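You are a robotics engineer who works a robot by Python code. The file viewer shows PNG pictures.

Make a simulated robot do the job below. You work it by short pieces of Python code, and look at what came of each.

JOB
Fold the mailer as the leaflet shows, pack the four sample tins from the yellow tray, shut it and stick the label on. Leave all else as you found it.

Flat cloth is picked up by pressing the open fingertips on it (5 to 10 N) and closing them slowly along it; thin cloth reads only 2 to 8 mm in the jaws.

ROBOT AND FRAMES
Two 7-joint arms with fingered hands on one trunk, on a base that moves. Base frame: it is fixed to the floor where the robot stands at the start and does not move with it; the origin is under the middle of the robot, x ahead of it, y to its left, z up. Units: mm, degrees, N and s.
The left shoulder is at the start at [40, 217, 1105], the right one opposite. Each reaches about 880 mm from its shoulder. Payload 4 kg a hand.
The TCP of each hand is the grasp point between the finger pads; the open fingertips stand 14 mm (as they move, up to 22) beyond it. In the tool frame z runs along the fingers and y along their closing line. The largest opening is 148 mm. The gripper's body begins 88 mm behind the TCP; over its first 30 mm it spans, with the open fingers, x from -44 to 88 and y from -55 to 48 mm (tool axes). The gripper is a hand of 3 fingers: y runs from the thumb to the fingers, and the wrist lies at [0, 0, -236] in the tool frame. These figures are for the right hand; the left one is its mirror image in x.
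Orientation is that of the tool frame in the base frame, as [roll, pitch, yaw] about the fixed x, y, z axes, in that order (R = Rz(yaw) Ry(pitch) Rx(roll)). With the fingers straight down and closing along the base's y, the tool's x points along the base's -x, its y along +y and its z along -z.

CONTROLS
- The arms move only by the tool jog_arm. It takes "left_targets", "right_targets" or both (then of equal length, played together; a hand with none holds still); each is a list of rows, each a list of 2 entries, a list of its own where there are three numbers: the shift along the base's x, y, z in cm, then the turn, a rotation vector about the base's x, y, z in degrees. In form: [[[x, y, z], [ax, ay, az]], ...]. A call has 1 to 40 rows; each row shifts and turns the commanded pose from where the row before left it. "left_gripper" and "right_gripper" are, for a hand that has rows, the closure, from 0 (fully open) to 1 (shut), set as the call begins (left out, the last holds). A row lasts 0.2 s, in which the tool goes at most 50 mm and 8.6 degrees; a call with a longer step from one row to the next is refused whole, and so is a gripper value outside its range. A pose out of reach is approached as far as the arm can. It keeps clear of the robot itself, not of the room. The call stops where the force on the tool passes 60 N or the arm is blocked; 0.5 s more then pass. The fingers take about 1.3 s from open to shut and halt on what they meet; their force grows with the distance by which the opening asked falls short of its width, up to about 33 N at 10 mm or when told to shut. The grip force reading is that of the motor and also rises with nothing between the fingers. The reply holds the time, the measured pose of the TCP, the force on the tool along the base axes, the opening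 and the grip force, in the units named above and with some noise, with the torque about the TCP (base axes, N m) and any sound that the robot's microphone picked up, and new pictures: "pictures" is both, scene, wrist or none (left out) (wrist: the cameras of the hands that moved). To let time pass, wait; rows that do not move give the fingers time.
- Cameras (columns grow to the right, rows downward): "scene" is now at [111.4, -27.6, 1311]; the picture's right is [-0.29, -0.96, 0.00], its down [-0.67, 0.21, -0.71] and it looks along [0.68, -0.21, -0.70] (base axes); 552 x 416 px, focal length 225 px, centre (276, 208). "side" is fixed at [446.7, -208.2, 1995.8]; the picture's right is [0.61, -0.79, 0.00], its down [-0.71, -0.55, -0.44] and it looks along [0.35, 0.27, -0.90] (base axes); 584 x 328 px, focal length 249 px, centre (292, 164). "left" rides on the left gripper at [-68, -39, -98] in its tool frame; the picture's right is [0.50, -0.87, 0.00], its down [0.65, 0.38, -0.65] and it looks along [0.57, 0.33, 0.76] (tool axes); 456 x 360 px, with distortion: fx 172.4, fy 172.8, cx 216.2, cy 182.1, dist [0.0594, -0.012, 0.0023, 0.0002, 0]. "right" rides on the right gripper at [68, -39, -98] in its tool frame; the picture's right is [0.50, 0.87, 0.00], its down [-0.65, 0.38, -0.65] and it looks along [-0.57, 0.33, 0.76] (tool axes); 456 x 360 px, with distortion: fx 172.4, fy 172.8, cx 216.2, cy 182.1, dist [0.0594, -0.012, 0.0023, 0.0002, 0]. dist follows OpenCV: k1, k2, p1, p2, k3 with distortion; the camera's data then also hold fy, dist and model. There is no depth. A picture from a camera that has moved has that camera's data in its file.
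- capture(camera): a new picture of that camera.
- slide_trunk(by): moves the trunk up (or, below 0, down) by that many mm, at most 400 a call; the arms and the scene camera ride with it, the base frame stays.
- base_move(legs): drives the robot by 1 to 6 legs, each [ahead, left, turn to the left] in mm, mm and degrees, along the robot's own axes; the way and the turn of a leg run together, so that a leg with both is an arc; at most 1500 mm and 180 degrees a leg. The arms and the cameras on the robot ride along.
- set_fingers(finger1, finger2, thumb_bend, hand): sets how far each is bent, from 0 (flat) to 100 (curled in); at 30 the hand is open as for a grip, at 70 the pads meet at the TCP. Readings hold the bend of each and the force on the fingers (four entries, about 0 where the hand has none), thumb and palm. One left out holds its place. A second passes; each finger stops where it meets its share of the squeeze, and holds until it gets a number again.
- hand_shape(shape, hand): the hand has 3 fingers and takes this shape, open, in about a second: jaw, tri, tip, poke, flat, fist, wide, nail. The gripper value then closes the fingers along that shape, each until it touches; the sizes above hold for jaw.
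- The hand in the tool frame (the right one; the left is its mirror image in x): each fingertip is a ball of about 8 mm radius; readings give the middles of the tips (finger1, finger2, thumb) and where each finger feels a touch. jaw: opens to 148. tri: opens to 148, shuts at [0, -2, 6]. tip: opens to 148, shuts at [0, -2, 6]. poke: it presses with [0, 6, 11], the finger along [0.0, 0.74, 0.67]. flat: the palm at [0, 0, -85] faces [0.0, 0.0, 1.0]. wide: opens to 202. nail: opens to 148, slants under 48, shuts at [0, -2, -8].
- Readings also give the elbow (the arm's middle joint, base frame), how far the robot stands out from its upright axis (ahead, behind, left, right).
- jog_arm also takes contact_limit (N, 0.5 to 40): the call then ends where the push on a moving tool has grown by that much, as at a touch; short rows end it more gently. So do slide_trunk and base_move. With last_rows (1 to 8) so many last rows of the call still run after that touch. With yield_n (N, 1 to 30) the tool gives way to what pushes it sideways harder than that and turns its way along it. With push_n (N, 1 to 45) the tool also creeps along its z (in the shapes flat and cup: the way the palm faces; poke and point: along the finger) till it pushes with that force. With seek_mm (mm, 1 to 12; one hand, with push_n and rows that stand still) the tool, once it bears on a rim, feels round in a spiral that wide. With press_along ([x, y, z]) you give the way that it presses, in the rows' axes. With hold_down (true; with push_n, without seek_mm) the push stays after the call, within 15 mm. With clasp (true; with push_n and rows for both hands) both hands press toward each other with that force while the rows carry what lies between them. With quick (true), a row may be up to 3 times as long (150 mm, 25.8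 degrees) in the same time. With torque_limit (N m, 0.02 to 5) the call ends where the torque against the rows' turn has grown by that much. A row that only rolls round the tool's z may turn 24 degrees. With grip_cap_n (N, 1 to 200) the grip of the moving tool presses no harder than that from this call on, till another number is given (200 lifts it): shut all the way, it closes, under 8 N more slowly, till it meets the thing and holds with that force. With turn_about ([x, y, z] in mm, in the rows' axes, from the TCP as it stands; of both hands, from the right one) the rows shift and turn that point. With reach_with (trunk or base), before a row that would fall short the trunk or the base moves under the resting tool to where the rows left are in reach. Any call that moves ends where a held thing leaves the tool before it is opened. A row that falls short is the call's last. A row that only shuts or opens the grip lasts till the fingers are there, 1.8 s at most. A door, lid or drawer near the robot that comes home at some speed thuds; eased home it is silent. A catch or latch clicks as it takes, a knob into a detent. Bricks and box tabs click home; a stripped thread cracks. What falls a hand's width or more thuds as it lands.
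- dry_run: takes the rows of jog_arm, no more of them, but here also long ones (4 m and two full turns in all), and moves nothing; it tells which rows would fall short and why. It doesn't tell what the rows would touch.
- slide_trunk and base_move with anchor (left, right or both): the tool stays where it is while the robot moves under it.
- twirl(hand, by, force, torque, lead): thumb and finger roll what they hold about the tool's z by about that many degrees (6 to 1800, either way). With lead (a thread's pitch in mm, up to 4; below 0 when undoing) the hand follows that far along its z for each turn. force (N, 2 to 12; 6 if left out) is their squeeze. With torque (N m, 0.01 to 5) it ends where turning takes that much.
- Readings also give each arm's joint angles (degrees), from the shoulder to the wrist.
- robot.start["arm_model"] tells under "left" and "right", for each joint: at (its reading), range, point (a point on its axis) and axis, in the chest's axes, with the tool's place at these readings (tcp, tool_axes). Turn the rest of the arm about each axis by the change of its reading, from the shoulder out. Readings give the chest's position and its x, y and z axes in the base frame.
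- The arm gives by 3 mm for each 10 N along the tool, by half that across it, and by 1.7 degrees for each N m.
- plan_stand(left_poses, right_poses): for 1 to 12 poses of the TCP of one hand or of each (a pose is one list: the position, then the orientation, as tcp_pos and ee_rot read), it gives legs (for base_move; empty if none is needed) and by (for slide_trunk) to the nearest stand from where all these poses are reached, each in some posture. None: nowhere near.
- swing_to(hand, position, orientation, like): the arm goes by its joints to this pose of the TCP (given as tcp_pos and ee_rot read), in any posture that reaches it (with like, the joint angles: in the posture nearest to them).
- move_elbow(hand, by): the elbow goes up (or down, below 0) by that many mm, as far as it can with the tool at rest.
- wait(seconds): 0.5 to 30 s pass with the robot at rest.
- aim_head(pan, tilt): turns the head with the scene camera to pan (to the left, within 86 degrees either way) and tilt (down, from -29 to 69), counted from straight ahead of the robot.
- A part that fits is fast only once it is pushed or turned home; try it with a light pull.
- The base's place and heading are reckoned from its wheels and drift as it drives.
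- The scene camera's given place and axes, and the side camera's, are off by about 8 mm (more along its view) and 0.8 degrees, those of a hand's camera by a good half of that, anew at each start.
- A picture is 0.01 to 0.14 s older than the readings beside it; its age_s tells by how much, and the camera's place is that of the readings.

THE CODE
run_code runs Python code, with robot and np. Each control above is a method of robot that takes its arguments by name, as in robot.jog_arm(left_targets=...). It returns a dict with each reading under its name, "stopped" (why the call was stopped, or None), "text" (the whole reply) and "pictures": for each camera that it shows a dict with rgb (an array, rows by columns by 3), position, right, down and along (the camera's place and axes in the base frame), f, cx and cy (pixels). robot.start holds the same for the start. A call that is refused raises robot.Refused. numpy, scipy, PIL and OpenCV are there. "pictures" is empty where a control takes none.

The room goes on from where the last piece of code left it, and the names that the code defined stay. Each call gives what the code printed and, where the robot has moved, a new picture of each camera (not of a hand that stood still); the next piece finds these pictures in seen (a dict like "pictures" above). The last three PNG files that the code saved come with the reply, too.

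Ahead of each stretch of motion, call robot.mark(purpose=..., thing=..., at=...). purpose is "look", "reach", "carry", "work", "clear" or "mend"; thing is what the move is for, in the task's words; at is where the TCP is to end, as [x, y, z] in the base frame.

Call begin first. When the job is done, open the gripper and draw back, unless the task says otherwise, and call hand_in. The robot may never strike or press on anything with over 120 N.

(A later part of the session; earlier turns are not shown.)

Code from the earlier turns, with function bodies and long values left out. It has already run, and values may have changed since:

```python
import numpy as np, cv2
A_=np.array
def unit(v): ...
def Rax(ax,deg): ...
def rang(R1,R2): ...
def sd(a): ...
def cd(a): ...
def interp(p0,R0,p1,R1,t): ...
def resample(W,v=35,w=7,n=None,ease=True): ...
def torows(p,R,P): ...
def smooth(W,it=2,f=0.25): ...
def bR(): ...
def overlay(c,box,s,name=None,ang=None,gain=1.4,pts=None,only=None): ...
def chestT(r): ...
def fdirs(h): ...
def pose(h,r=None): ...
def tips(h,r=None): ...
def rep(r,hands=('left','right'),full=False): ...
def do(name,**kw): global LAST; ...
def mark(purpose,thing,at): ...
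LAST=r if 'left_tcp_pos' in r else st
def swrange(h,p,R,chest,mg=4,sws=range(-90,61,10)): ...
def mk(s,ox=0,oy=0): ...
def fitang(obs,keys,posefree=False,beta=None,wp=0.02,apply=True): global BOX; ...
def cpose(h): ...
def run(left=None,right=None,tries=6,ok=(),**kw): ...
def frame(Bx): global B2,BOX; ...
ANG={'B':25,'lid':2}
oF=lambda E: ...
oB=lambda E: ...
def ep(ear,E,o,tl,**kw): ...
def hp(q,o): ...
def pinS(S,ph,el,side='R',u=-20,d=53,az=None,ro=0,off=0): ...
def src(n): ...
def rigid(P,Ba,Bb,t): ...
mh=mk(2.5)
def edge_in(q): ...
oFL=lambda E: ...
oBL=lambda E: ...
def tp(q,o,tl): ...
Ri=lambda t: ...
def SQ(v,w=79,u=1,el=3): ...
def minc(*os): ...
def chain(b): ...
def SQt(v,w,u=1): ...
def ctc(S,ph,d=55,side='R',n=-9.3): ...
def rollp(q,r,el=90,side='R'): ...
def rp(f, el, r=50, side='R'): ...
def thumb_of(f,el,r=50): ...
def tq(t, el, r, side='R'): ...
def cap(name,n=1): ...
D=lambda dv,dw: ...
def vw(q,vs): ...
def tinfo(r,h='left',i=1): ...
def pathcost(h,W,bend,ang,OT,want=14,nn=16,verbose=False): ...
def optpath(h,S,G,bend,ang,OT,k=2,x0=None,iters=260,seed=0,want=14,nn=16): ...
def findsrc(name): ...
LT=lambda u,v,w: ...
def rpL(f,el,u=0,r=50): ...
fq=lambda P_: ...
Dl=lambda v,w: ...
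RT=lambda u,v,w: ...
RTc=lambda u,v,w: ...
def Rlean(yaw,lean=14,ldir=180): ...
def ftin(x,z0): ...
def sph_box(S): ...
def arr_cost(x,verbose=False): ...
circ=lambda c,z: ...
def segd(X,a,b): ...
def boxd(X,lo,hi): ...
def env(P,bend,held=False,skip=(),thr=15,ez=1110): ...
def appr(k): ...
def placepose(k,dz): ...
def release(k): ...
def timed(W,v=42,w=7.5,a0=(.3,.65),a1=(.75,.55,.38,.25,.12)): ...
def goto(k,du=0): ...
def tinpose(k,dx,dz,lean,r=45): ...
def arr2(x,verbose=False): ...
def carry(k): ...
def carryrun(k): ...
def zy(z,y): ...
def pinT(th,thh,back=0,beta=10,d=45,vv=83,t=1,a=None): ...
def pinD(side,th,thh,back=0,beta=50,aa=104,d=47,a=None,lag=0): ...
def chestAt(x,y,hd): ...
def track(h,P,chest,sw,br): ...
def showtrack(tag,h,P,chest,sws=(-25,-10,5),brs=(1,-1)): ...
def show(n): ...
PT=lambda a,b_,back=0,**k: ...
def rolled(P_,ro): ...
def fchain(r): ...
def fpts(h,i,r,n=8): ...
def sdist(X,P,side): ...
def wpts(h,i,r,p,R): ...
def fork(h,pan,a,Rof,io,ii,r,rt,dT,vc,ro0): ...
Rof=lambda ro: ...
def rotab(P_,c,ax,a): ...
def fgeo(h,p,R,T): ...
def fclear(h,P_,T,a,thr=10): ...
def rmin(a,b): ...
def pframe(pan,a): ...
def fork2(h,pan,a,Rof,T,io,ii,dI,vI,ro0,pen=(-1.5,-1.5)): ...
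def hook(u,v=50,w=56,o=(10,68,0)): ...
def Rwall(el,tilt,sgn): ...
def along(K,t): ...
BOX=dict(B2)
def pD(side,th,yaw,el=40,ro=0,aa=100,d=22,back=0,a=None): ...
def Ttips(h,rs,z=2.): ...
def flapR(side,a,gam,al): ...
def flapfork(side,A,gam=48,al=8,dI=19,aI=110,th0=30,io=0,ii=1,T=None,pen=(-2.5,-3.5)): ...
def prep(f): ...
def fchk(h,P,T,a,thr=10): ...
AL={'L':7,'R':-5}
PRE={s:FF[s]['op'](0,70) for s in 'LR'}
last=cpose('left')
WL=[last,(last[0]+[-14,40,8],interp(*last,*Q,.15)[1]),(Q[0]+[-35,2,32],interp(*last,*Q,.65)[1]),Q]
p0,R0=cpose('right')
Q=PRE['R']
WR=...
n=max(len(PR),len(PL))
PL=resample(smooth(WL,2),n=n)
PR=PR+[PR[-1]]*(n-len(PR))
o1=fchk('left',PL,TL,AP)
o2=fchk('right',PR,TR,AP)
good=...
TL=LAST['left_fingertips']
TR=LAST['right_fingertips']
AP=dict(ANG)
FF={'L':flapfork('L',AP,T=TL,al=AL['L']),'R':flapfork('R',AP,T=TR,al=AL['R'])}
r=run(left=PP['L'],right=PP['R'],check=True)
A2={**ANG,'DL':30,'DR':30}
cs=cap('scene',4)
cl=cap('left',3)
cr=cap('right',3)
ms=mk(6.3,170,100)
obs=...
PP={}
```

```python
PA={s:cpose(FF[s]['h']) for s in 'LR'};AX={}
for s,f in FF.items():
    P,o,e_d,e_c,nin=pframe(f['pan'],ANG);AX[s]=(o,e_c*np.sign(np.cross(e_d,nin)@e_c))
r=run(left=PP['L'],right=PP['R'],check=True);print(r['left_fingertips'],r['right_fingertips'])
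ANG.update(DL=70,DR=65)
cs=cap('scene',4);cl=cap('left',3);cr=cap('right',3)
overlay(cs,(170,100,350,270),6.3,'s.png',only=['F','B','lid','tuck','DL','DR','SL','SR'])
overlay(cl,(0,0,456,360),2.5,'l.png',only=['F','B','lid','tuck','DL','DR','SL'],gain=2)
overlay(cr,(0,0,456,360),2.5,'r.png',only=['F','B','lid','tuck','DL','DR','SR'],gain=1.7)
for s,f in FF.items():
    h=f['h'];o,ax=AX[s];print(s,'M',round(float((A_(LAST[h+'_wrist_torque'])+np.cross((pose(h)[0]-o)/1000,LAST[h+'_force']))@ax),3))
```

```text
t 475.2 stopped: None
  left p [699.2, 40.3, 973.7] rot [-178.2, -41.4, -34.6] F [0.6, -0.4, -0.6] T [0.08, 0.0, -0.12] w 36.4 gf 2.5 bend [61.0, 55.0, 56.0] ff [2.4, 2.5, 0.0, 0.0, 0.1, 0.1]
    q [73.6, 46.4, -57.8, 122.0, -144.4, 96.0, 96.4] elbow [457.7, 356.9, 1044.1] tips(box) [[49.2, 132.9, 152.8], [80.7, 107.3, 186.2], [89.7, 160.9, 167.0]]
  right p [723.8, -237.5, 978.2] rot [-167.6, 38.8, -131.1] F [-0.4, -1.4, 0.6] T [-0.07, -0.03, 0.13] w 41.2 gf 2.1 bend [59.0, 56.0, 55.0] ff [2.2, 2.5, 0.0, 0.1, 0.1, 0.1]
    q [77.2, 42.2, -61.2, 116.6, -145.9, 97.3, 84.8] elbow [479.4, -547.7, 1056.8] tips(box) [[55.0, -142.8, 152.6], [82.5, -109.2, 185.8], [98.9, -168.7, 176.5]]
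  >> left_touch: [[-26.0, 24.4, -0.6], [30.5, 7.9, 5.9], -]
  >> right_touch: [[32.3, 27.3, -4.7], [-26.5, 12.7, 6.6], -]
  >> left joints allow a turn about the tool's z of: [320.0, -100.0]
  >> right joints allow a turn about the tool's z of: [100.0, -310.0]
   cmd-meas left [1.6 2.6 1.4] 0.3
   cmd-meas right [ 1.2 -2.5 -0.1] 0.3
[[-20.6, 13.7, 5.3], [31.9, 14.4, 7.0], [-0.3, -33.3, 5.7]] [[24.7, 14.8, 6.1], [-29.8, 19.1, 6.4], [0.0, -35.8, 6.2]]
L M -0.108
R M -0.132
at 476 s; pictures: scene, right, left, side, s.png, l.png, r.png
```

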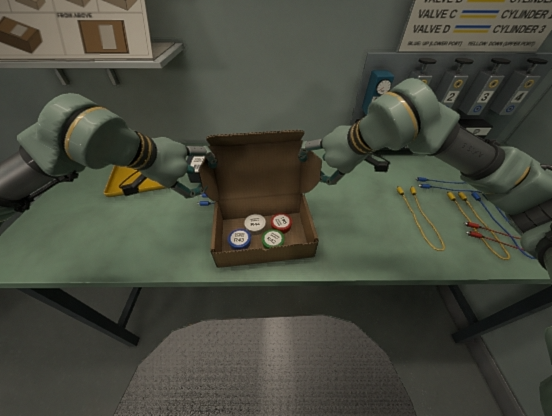

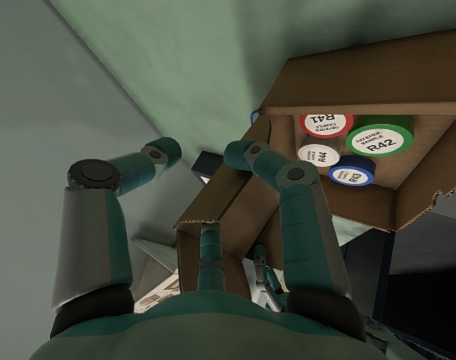

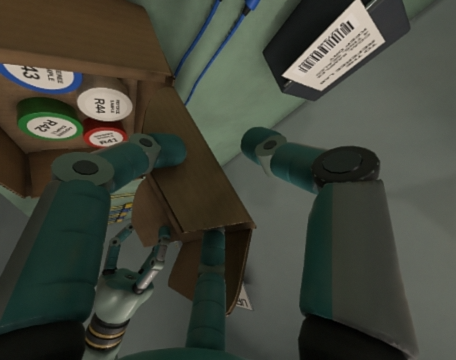

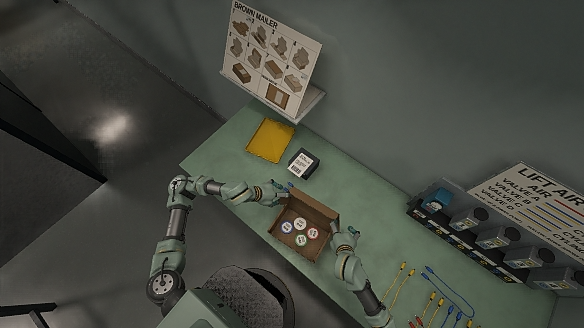

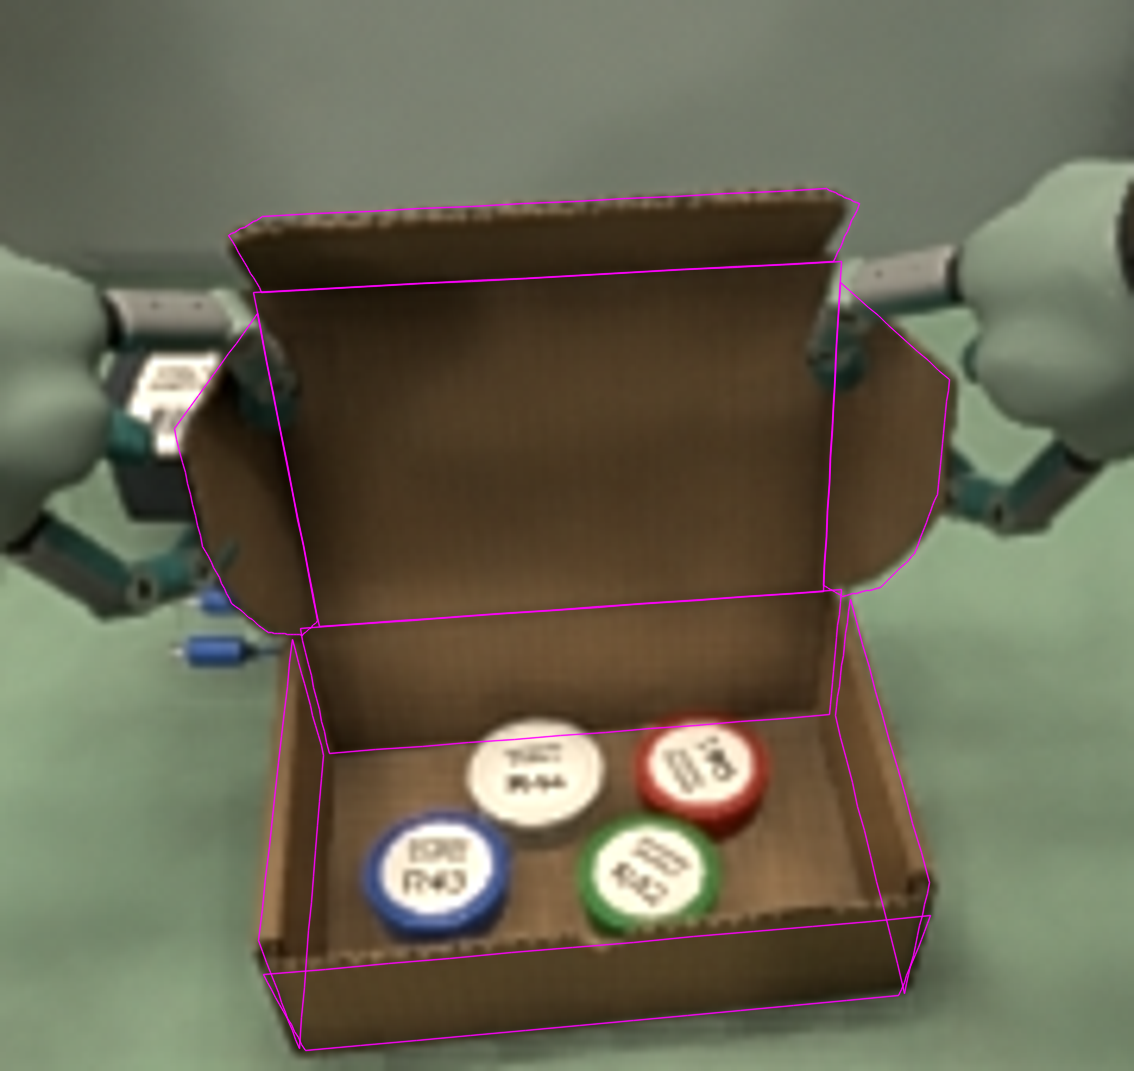

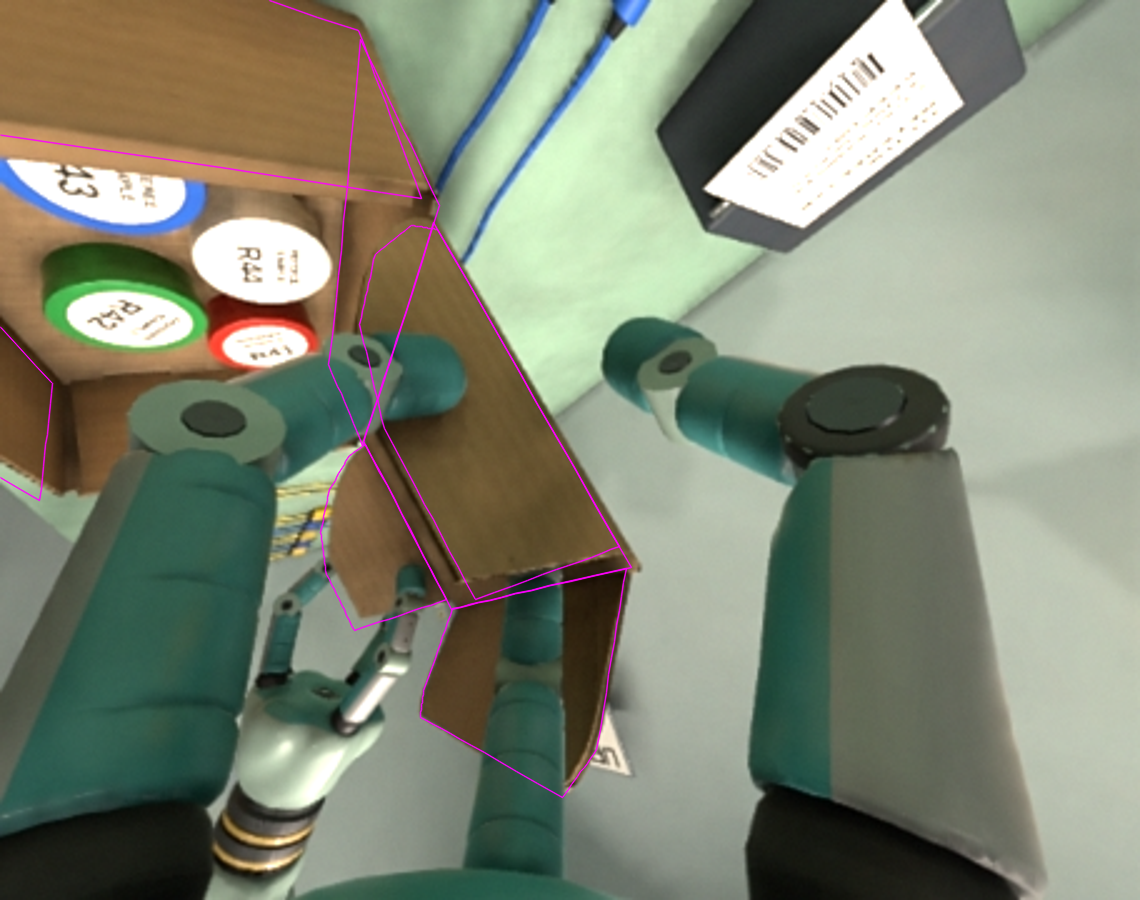

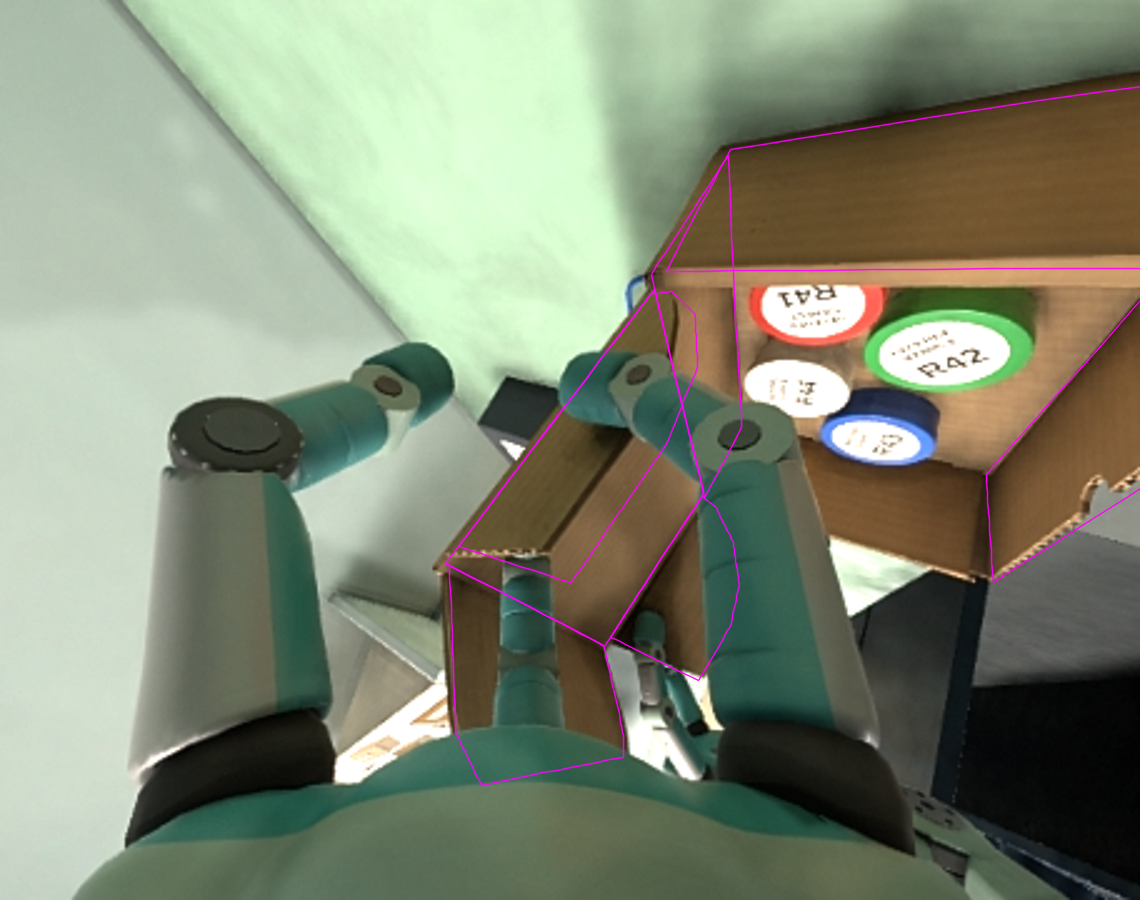

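```python
LABV=[cl]
ANG.update(DL=65,DR=57,F=84.3)
def Rpush(side,el=22,yaw=10,top=2):
    t=1 if side=='L' else -1;h='left' if side=='L' else 'right'
    z=A_([sd(yaw)*cd(el),-t*cd(yaw)*cd(el),-sd(el)]);up=unit(A_([0,0,1.])-z[2]*z);R=zy(z,-up)
    for ro in (0,120,-120):
        R2=R@Rax([0,0,1],ro)
        if (R2@fdirs(h)[top])@up>.9: return bR()@R2
def TC(h): return Ttips(h,[8.2]*3,6.)
def cgeo(h,p,R):
    out=[]
    for i in range(3):
        d=fdirs(h)[i];c=chain(70).copy();c[3]=[8.2,6];S=[]
        for j in range(3):
            for t in np.linspace(0,1,8,endpoint=(j==2)):
                q=c[j]+(c[j+1]-c[j])*t;S.append(np.r_[p+R@(d*q[0]+[0,0,q[1]]),(12,np.interp(t,[0,.4,1],[13,9,9]),np.interp(t,[0,1],[8.5,7.5]))[j]])
        out.append(A_(S))
    return out
def touchpose(side,a,R,top,d,aa):
    h='left' if side=='L' else 'right';P,o,e_d,e_c,nin=pframe('D'+side,a);tp_=R@A_(TC(h)[top])
    mkp=lambda n:o+e_d*d+e_c*aa-nin*n-tp_
    f=lambda n:min(sdist(G,P,-nin).min() for G in cgeo(h,mkp(n),R))
    lo,hi=5,70
    for _ in range(18):
        m=(lo+hi)/2
        if f(m)>0: hi=m
        else: lo=m
    G=cgeo(h,mkp(hi),R);S=[sdist(g,P,-nin) for g in G];i=int(np.argmin([s.min() for s in S]));j=int(S[i].argmin())
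    return mkp(hi),round(hi,1),(i,j,[round(float((G[i][j,:3]-o)@e)) for e in(e_d,e_c)])
AR={**ANG,'lid':-1.5}
for top in (0,1,2):
    for s in 'LR':
        h=FF[s]['h'];R=Rpush(s,top=top);ex=FF[s]['op'](30,60)
        p=touchpose(s,{**AR,'D'+s:60},R,top,31,116)[0]
        print(top,s,round(rang(ex[1],R)),swrange(h,p,R,chestT(LAST)))
for yaw in (0,10):
  R=Rpush('L',yaw=yaw,top=2)
  print(yaw,[(th,)+touchpose('L',{**AR,'DL':th},R,2,31,116)[1:] for th in (25,40,50,60,70,80,102)])
```

```text
0 L 178 + ###77777#####333  - ##########55#333 [86, 58, -89, 96, -47, 49, 160] [51, 44, -30, 96, 132, -82, 41]
0 R 175 + #############333  - #########555#333 [62, 44, -47, 85, -81, 80, 162] [57, 40, -35, 85, 140, -88, 34]
1 L 62 + #############333  - ##########55#333 [56, 50, -41, 96, -84, 72, 54] [51, 44, -30, 96, 132, -82, -79]
1 R 70 + #############333  - #########555#333 [62, 44, -47, 85, -81, 80, 42] [57, 40, -35, 85, 140, -88, -86]
2 L 66 + #############333  - #777######55#333 [56, 50, -41, 96, -84, 72, -66] [64, 54, -55, 96, 141, -63, 146]
2 R 61 + #############333  - 777######555#333 [62, 44, -47, 85, -81, 80, -78] [62, 44, -47, 85, 144, -80, 148]
0 [(25, 15.5, (1, 15, [68, 104])), (40, 10.5, (1, 23, [38, 104])), (50, 9.2, (1, 23, [38, 104])), (60, 9.0, (2, 23, [31, 116])), (70, 9.0, (2, 23, [31, 116])), (80, 9.0, (2, 23, [31, 116])), (102, 9.0, (2, 23, [31, 116]))]
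10 [(25, 22.6, (1, 14, [70, 103])), (40, 12.4, (1, 15, [68, 103])), (50, 10.6, (1, 23, [38, 104])), (60, 9.4, (1, 23, [38, 104])), (70, 9.0, (2, 23, [31, 116])), (80, 9.0, (2, 23, [31, 116])), (102, 9.0, (2, 23, [31, 116]))]
at 476 s; pictures: none, as the robot has not moved
```

```python
TL=[[-23.0,13.4,5.9],[28.8,17.4,6.4],[-0.3,-33.3,5.7]];TR=[[21.9,13.3,5.5],[-29.2,16.6,5.8],[0.0,-35.8,6.2]]
AX_={**ANG,'lid':-3.5};REST={'L':32,'R':28}
FF={'L':flapfork('L',AX_,T=TL,al=AL['L']),'R':flapfork('R',AX_,T=TR,al=AL['R'])}
PP={};RP={s:Rpush(s,yaw=5,top=2) for s in 'LR'}
for s,f in FF.items():
    h=f['h'];th=REST[s];o,ax=AX[s];P,o_,e_d,e_c,nin=pframe('D'+s,{**AR,'D'+s:th})
    mid=interp(*rotab(cpose(h),o,ax,-18),*f['op'](th+14),.25);ex=f['op'](th,58)
    so=(touchpose(s,{**AR,'D'+s:th},RP[s],2,31,116)[0]-nin*32+e_d*38+e_c*14,interp(*ex,ex[0],RP[s],.6)[1])
    W=[cpose(h),mid,f['op'](th,4),f['op'](th,35),(ex[0]-nin*8,interp(*ex,*so,.15)[1]),so]
    PP[s]=W
    for dth in (-7,0,7): 
        a={**AX_,'D'+s:th+dth};o2={}
        for i,Q in enumerate(resample(smooth(W,1)[3:],5,3,ease=False)):
            for k,v in fclear(h,Q,f['T'],a,10).items():
                v=v[0] if isinstance(v,tuple) else v
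                if v<o2.get(k,(99,))[0]: o2[k]=(v,i)
        print(s,dth,o2)
    print(so[0])
PP={s:timed(smooth(W,1),17,7.5,a0=(.5,),a1=(.7,.4)) for s,W in PP.items()};n=max(map(len,PP.values()));print([len(v) for v in PP.values()])
PP={s:v+[v[-1]]*(n-len(v)) for s,v in PP.items()}
print(robot.dry_run(left_targets=torows(*cpose('left'),PP['L']),right_targets=torows(*cpose('right'),PP['R']))['text'][:200])
```

```text
L -7 {'DL:f0': (0.0, 0), 'DL:f1': (8.3, 17)}
L 0 {'DL:f0': (7.4, 0), 'DL:f1': (3.7, 10)}
L 7 {'DL:f1': (-3.3, 9)}
[ 727.7  106.5 1000.7]
R -7 {'DR:f0': (-0.5, 0), 'DR:f1': (7.0, 19)}
R 0 {'DR:f0': (7.4, 0), 'DR:f1': (5.0, 16)}
R 7 {'DR:f1': (3.2, 10)}
[ 761.1 -294.3  999.8]
[18, 17]
every row is in reach
left fingertips at the last pose, as now bent (base frame): [[739.0, 112.0, 979.0], [696.0, 88.0, 998.0], [746.0, 88.0, 1024.0]]
right fingertips at the last pose, as now bent (b
at 476 s; pictures: scene, side
```

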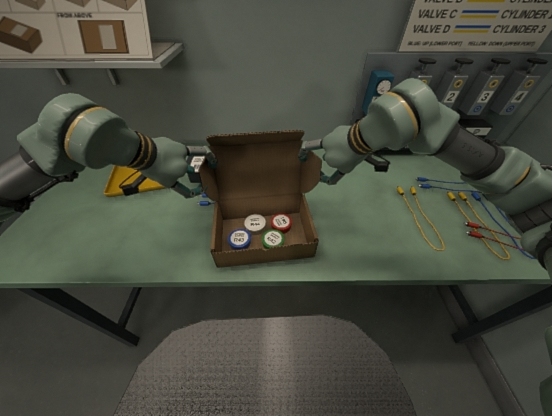

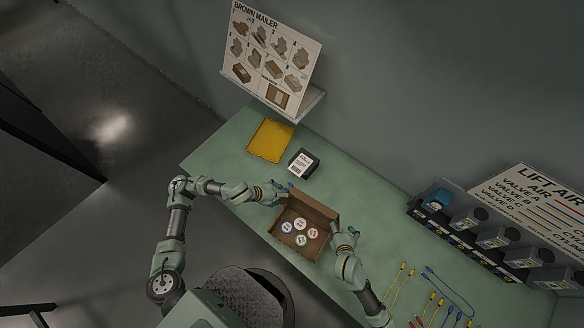

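```python
PP={}
for s,f in FF.items():
    h=f['h'];th=REST[s];o,ax=AX[s];P,o_,e_d,e_c,nin=pframe('D'+s,{**AR,'D'+s:th})
    mid=interp(*rotab(cpose(h),o,ax,-18),*f['op'](th+14),.25);ex=f['op'](th,68)
    so=(touchpose(s,{**AR,'D'+s:th},RP[s],2,31,116)[0]-nin*30+e_d*46+e_c*24,interp(*ex,ex[0],RP[s],.45)[1])
    W=[cpose(h),mid,f['op'](th,4),f['op'](th,38),ex,so];PP[s]=W
    for dth in (0,7): 
        a={**AX_,'D'+s:th+dth};o2={}
        for i,Q in enumerate(resample(smooth(W,1)[3:],5,3,ease=False)):
            for k,v in fclear(h,Q,f['T'],a,10).items():
                v=v[0] if isinstance(v,tuple) else v
                if v<o2.get(k,(99,))[0]: o2[k]=(v,i)
        print(s,dth,o2)
PP={s:timed(smooth(W,1),18,7.5,a0=(.5,),a1=(.7,.4)) for s,W in PP.items()};n=max(map(len,PP.values()));PP={s:v+[v[-1]]*(n-len(v)) for s,v in PP.items()}
mark('reach','mailer dust flaps',PP['R'][-1][0])
r=run(left=PP['L'],right=PP['R'],check=True)
ANG.update(DL=32,DR=28,lid=-2)
cs=cap('scene',6);cl=cap('left',4);cr=cap('right',4)
overlay(cs,(170,100,350,270),6.3,'s.png',only=['F','B','lid','tuck','DL','DR','SL','SR'])
overlay(cl,(0,0,456,360),2.5,'l.png',only=['F','B','lid','tuck','DL','DR','SL'],gain=2)
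overlay(cr,(0,0,456,360),2.5,'r.png',only=['F','B','lid','tuck','DL','DR','SR'],gain=1.7)
```

```text
L 0 {'DL:f0': (7.4, 0), 'DL:f1': (7.4, 8)}
L 7 {'DL:f1': (-0.2, 8)}
R 0 {'DR:f0': (7.5, 0)}
R 7 {'DR:f1': (6.6, 8)}
t 477.1 stopped: stopped in row 6 (left hand): the held thing left the tool; the commanded pose is now the measured one
  left p [708.2, 48.1, 971.9] rot [-173.7, -43.2, -59.0] F [-0.6, 0.0, -1.5] T [0.03, -0.02, 0.0] w 38.0 gf 0.5 bend [59.0, 56.0, 56.0] ff [0.9, 0.3, 0.0, 0.1, 0.0, 0.0]
    q [70.5, 49.7, -54.4, 112.9, -124.5, 83.3, 67.5] elbow [440.3, 375.4, 1036.5] tips(box) [[58.7, 150.2, 146.0], [71.8, 111.5, 183.3], [106.7, 158.0, 167.2]]
  right p [732.2, -243.1, 977.4] rot [-162.4, 39.5, -107.4] F [0.6, -0.3, -0.2] T [-0.04, 0.0, -0.01] w 39.1 gf 0.2 bend [57.0, 54.0, 55.0] ff [0.4, 0.0, 0.0, 0.0, 0.0, 0.0]
    q [74.2, 45.4, -57.8, 109.4, -128.7, 84.9, 58.8] elbow [463.8, -566.4, 1042.7] tips(box) [[69.8, -161.2, 147.1], [75.8, -112.7, 183.3], [114.3, -164.4, 178.2]]
  >> left_touch: [[-34.9, 27.5, -6.5], -, -]
  >> right_touch: [[36.1, 22.2, -3.7], -, -]
  >> left joints allow a turn about the tool's z of: [250.0, -140.0]
  >> right joints allow a turn about the tool's z of: [140.0, -240.0]
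  >> stopped in row 6 (left hand): the held thing left the tool; the commanded pose is now the measured one
t 478.1 stopped: stopped in row 2 (left hand): the held thing left the tool; the commanded pose is now the measured one
  left p [708.6, 48.3, 972.3] rot [-173.4, -43.2, -59.0] F [0.7, 0.2, -0.4] T [0.04, 0.0, 0.01] w 40.3 gf 0.2 bend [56.0, 56.0, 56.0] ff [0.6, 0.3, 0.0, 0.1, 0.1, 0.0]
    q [70.6, 49.7, -54.5, 113.1, -124.9, 83.3, 67.9] elbow [440.3, 375.4, 1036.5] tips(box) [[58.5, 155.3, 141.8], [74.9, 111.7, 184.1], [107.1, 158.3, 167.8]]
  right p [731.2, -241.1, 977.5] rot [-162.4, 39.3, -107.1] F [0.0, 0.4, -0.7] T [-0.04, -0.04, 0.03] w 34.9 gf 1.8 bend [61.0, 57.0, 55.0] ff [0.7, 1.4, 0.1, 0.0, 0.0, 0.0]
    q [74.4, 45.3, -58.0, 109.2, -128.5, 84.9, 58.4] elbow [462.5, -563.6, 1045.2] tips(box) [[70.5, -155.9, 154.3], [77.9, -114.9, 184.1], [113.6, -162.2, 178.3]]
  >> left_touch: [[-37.7, 23.8, -4.3], -, -]
  >> right_touch: [[32.2, 22.5, -6.7], [-26.7, 9.8, 5.5], -]
  >> left joints allow a turn about the tool's z of: [250.0, -140.0]
  >> right joints allow a turn about the tool's z of: [140.0, -240.0]
  >> stopped in row 2 (left hand): the held thing left the tool; the commanded pose is now the measured one
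t 479.2 stopped: stopped in row 2 (right hand): the held thing left the tool; the commanded pose is now the measured one
  left p [709.8, 48.0, 972.1] rot [-172.3, -43.2, -61.1] F [-1.3, 0.9, 0.7] T [0.03, -0.04, -0.03] w 37.4 gf 1.0 bend [57.0, 57.0, 56.0] ff [0.8, 0.9, 0.1, 0.1, 0.1, 0.0]
    q [70.7, 50.0, -54.7, 112.7, -124.1, 82.8, 65.9] elbow [438.8, 375.1, 1037.7] tips(box) [[62.8, 156.7, 143.5], [75.3, 113.9, 182.3], [108.6, 157.2, 168.0]]
  right p [732.9, -242.4, 976.9] rot [-161.8, 39.2, -105.0] F [-0.4, 0.8, 0.3] T [-0.02, 0.0, 0.03] w 39.1 gf 0.7 bend [61.0, 56.0, 55.0] ff [0.6, 0.7, 0.0, 0.0, 0.0, 0.0]
    q [74.4, 45.5, -58.0, 108.6, -127.1, 84.1, 56.1] elbow [463.8, -564.9, 1047.4] tips(box) [[68.3, -153.0, 152.3], [78.2, -114.0, 184.2], [115.6, -162.6, 178.0]]
  >> left_touch: [[-37.0, 21.9, -3.7], [26.8, 8.8, 6.6], -]
  >> right_touch: [[30.9, 27.9, -7.2], [-26.0, 11.4, 6.6], -]
  >> left joints allow a turn about the tool's z of: [250.0, -140.0]
  >> right joints allow a turn about the tool's z of: [150.0, -240.0]
  >> stopped in row 2 (right hand): the held thing left the tool; the commanded pose is now the measured one
t 480.4 stopped: stopped in row 3 (left hand): the held thing left the tool; the commanded pose is now the measured one
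  left p [710.3, 48.1, 972.1] rot [-171.7, -42.9, -63.7] F [-0.3, 0.5, -0.1] T [0.05, -0.05, -0.02] w 36.9 gf 0.1 bend [59.0, 56.0, 56.0] ff [0.7, 0.5, 0.0, 0.1, 0.1, 0.0]
    q [71.1, 49.9, -54.9, 111.5, -122.1, 82.7, 62.5] elbow [438.9, 374.8, 1037.0] tips(box) [[63.1, 152.2, 146.1], [74.2, 112.4, 182.8], [109.6, 156.1, 168.3]]
  right p [733.4, -243.6, 975.9] rot [-161.6, 39.0, -102.6] F [1.1, 0.2, -0.8] T [0.03, 0.02, 0.04] w 36.2 gf 0.2 bend [64.0, 55.0, 55.0] ff [0.5, 0.3, 0.0, 0.0, 0.0, 0.1]
    q [74.5, 45.6, -58.1, 107.2, -124.8, 83.6, 52.5] elbow [461.0, -566.3, 1048.4] tips(box) [[70.8, -153.3, 156.9], [77.6, -115.1, 183.4], [116.6, -162.5, 177.1]]
  >> left_touch: [[-32.7, 23.8, -3.8], [27.0, 9.8, 5.3], -]
  >> right_touch: [[28.1, 29.1, -10.7], -, -]
  >> left joints allow a turn about the tool's z of: [240.0, -140.0]
  >> right joints allow a turn about the tool's z of: [150.0, -230.0]
  >> stopped in row 3 (left hand): the held thing left the tool; the commanded pose is now the measured one
t 481.8 stopped: stopped in row 3 (left hand): the held thing left the tool; the commanded pose is now the measured one
  left p [710.6, 51.7, 973.6] rot [-169.7, -43.0, -68.6] F [0.1, 0.2, 0.5] T [0.04, -0.03, -0.03] w 37.3 gf 0.6 bend [60.0, 55.0, 56.0] ff [0.5, 0.0, 0.0, 0.1, 0.0, 0.0]
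    q [71.0, 50.4, -54.7, 109.9, -119.1, 81.6, 56.6] elbow [436.6, 374.7, 1042.1] tips(box) [[64.2, 154.1, 148.1], [71.5, 115.8, 184.3], [110.9, 157.7, 170.6]]
  right p [736.8, -245.1, 975.3] rot [-159.6, 38.9, -97.9] F [0.7, 0.0, 0.6] T [-0.02, 0.03, -0.01] w 37.9 gf 0.3 bend [60.0, 56.0, 55.0] ff [0.2, 0.1, 0.0, 0.0, 0.1, 0.0]
    q [74.2, 45.9, -57.9, 105.7, -122.4, 82.1, 47.3] elbow [461.2, -567.1, 1044.3] tips(box) [[75.7, -160.8, 148.8], [79.6, -118.6, 182.3], [120.5, -162.1, 177.5]]
  >> left_touch: [[-30.0, 26.3, -4.0], -, -]
  >> left joints allow a turn about the tool's z of: [230.0, -150.0]
  >> right joints allow a turn about the tool's z of: [160.0, -230.0]
  >> stopped in row 3 (left hand): the held thing left the tool; the commanded pose is now the measured one
t 485.5 stopped: None
  left p [723.4, 111.9, 1011.4] rot [-127.4, -25.8, -143.0] F [-0.2, 0.3, 0.8] T [-0.02, -0.02, 0.0] w 37.2 gf 0.1 bend [60.0, 56.0, 56.0] ff [0.0, 0.0, 0.0, 0.0, 0.0, 0.1]
    q [69.4, 55.0, -49.8, 90.2, -88.5, 82.0, -34.6] elbow [416.3, 398.9, 1043.8] tips(box) [[106.0, 216.8, 185.5], [63.5, 192.3, 206.1], [117.6, 191.3, 229.0]]
  right p [756.2, -299.2, 1010.3] rot [-126.3, 21.3, -29.8] F [-0.5, 0.7, -0.4] T [0.03, 0.04, -0.03] w 39.7 gf 0.0 bend [59.0, 56.0, 55.0] ff [0.0, 0.0, 0.0, 0.1, 0.0, 0.1]
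    q [74.0, 47.9, -53.8, 79.8, -88.8, 85.6, -47.3] elbow [451.2, -578.7, 1050.1] tips(box) [[114.9, -218.1, 185.0], [70.6, -191.7, 201.9], [124.3, -189.3, 230.8]]
  >> left joints allow a turn about the tool's z of: [130.0, -200.0]
  >> right joints allow a turn about the tool's z of: [220.0, -120.0]
   cmd-meas left [-0.8  0.  -0.1] 0.3
   cmd-meas right [ 0.9 -1.5  0.1] 0.3
at 485 s; pictures: scene, right, left, side, s.png, l.png, r.png
```

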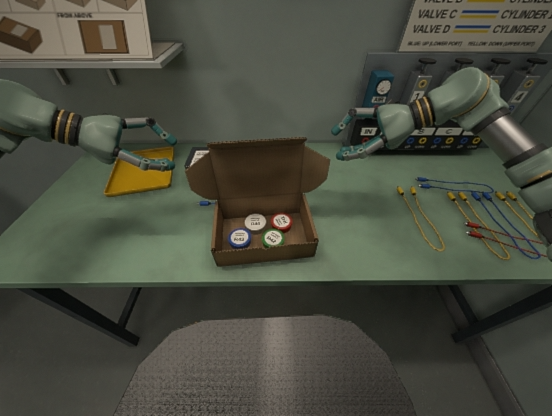

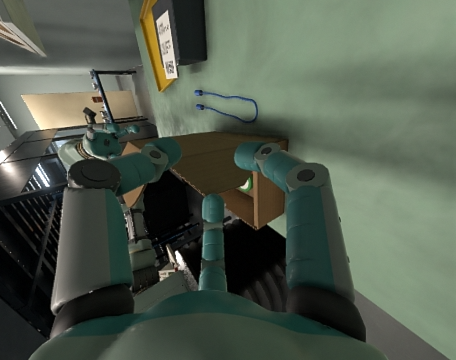

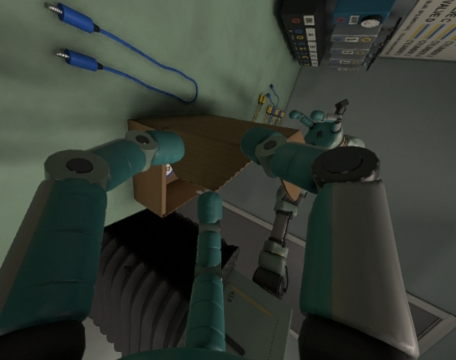

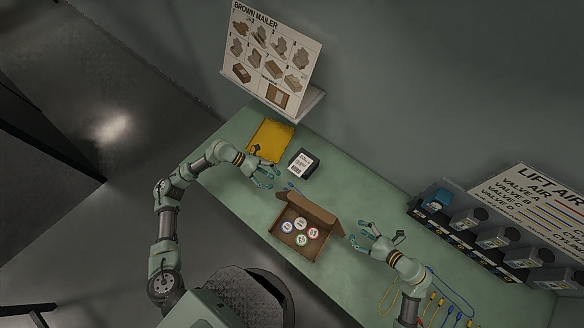

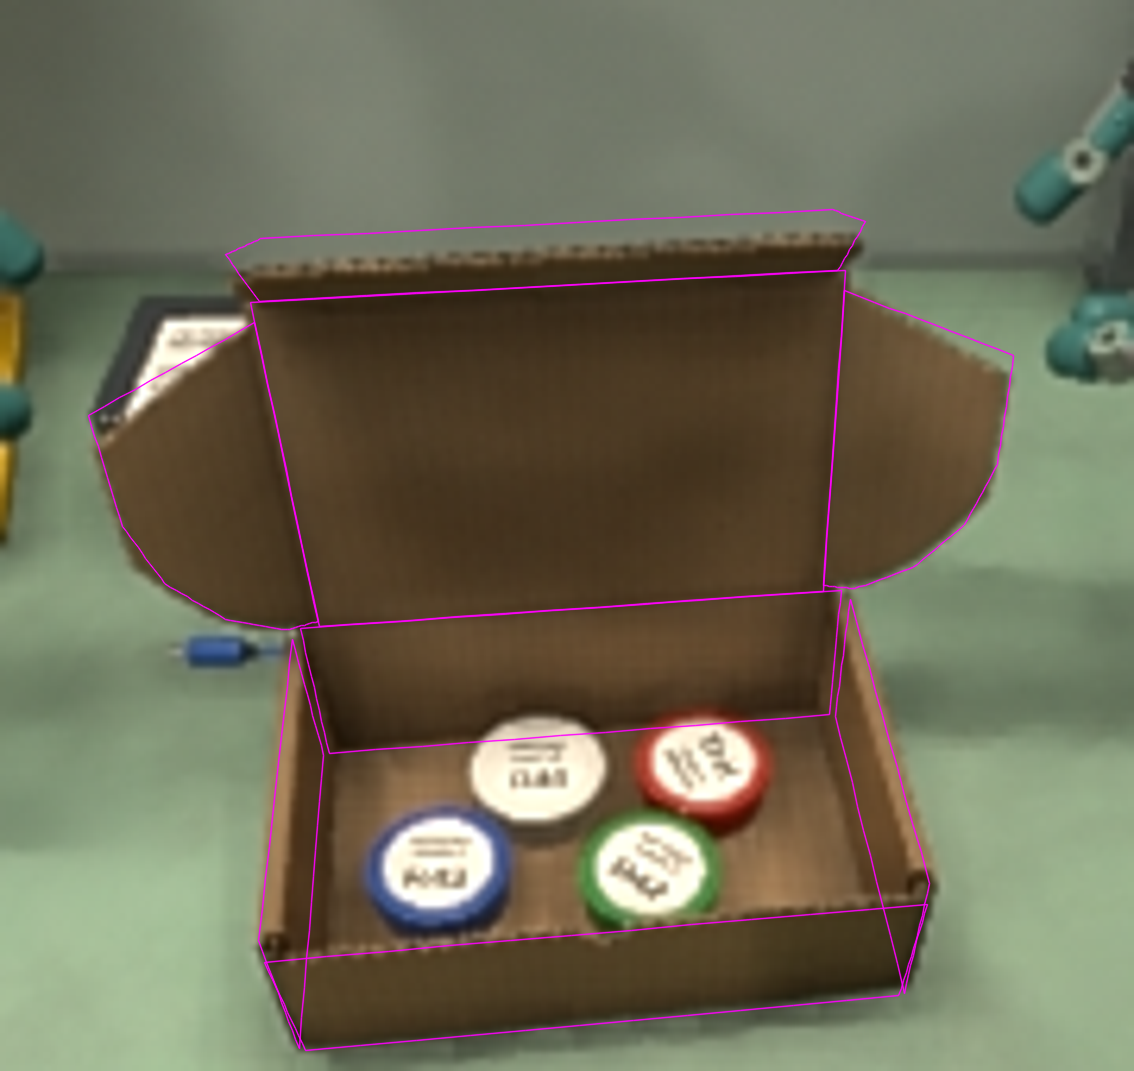

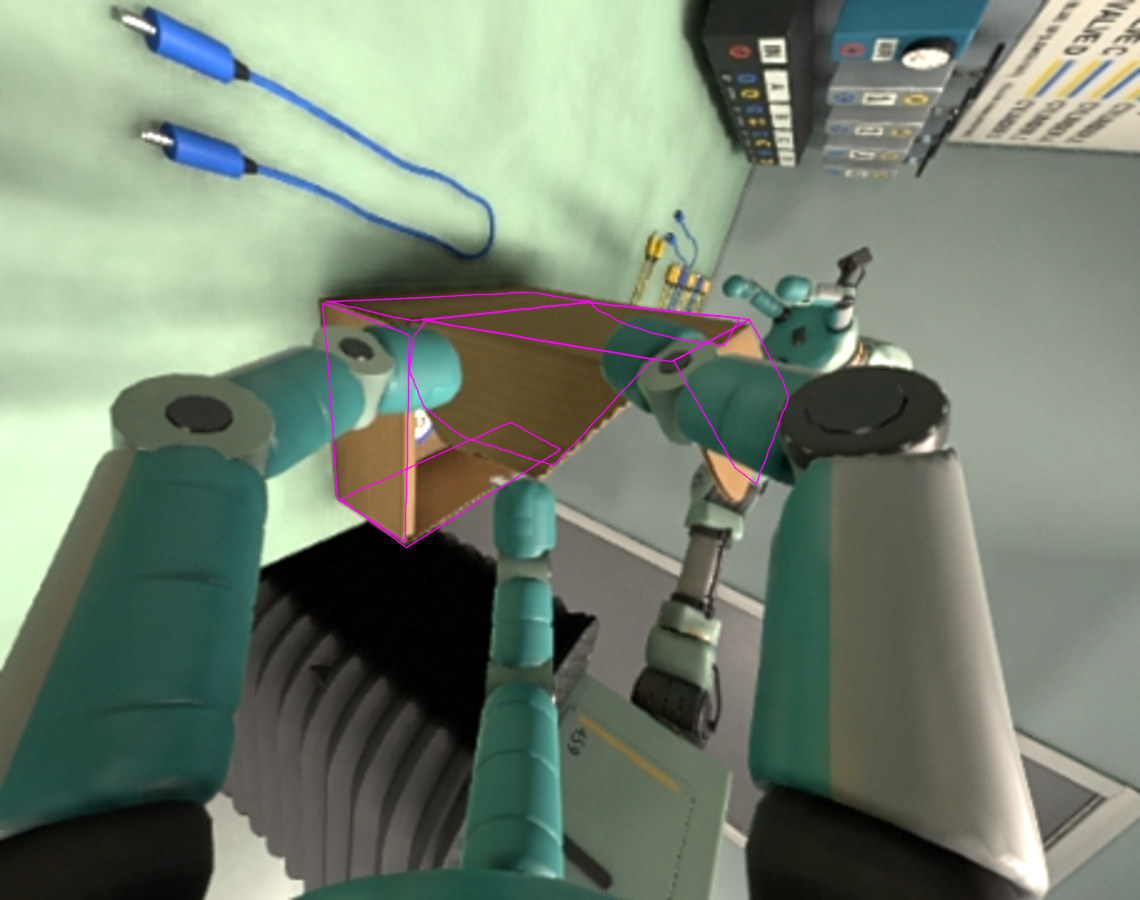

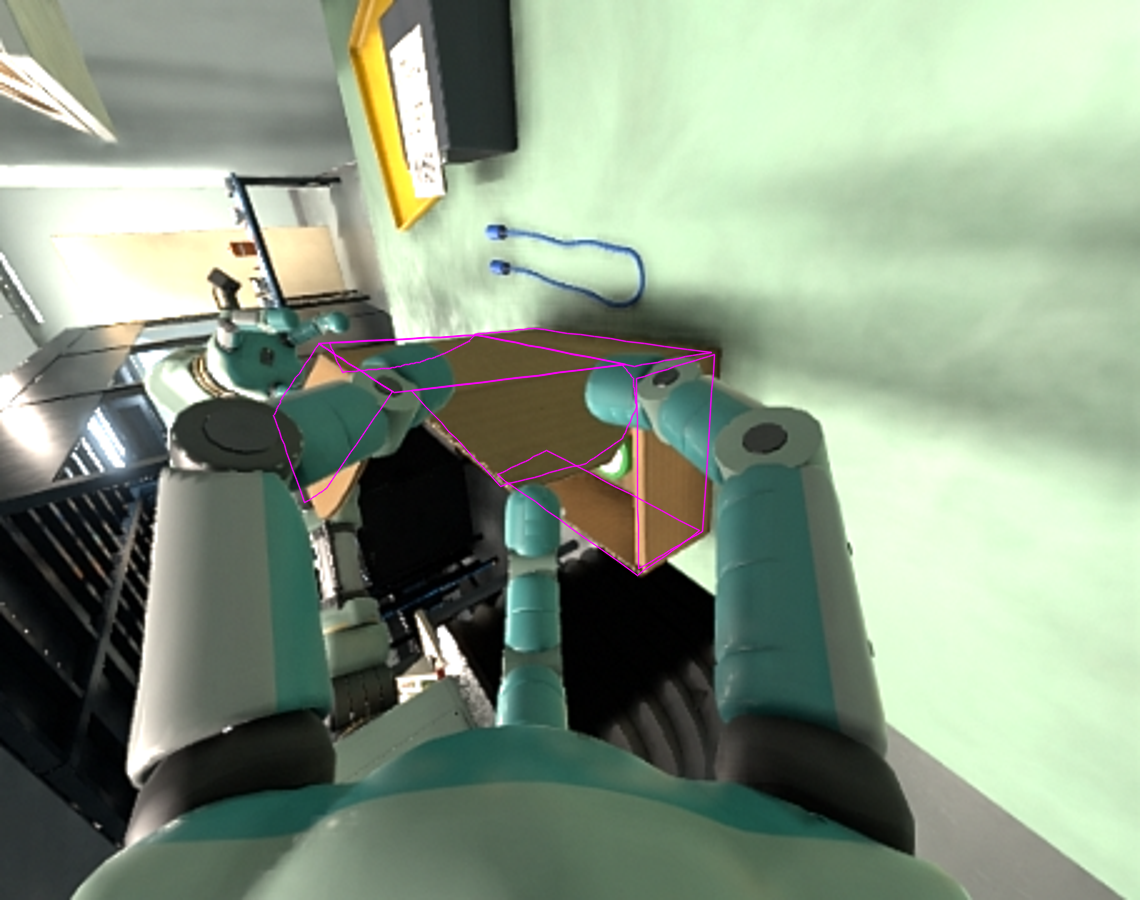

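```python
LABV.append(cr)
obs=[(cs,ms,{'Df_R':(1009,372),'Df_L':(97,445),'Lf_R':(848,284),'T_R':(830,236),'T_L':(268,268),'Ft_R':(930,897),'Ft_L':(262,957),'C_FR':(908,988),'C_FL':(297,1047)}),
 (cl,mh,{'Lf_R':(748,322),'Df_L':(553,466),'C_BL':(320,298),'C_FL':(337,498),'Ft_L':(407,545),'T_L':(742,501)}),(cr,mh,{'Df_R':(505,487),'C_BR':(721,350),'C_FR':(710,533),'Ft_R':(642,574),'T_R':(322,519)})]
x=fitang(obs,['lid','tuck','F','DL','DR'],posefree=True,apply=True);frame(BOX);print(BOX,ANG)
overlay(cs,(170,100,350,270),6.3,'s.png',only=['F','B','lid','tuck','DL','DR','SL','SR'])
overlay(cl,(100,80,330,260),5,'l.png',only=['F','B','lid','tuck','DL','DR','SL'],gain=2)
overlay(cr,(100,100,330,280),5,'r.png',only=['F','B','lid','tuck','DL','DR','SR'],gain=1.7)
```

```text
{'lid': -0.1, 'tuck': 54.6, 'F': 84.9, 'DL': 32.7, 'DR': 27.0} dpose [ 1.4 -1.1  0.   0. ] rms 1.27
{'c': array([ 642.5, -101.1,  803. ]), 'yaw': np.float64(3.6255328665981876)} {'B': 85, 'lid': -0.1, 'F': 84.9, 'FL': 90, 'BR': 90, 'BL': 90, 'FR': 90, 'SR': 90, 'IR': 180, 'DR': 27.0, 'DL': 32.7, 'SL': 90, 'IL': 180, 'tuck': 54.6}
at 485 s; pictures: s.png, l.png, r.png
```

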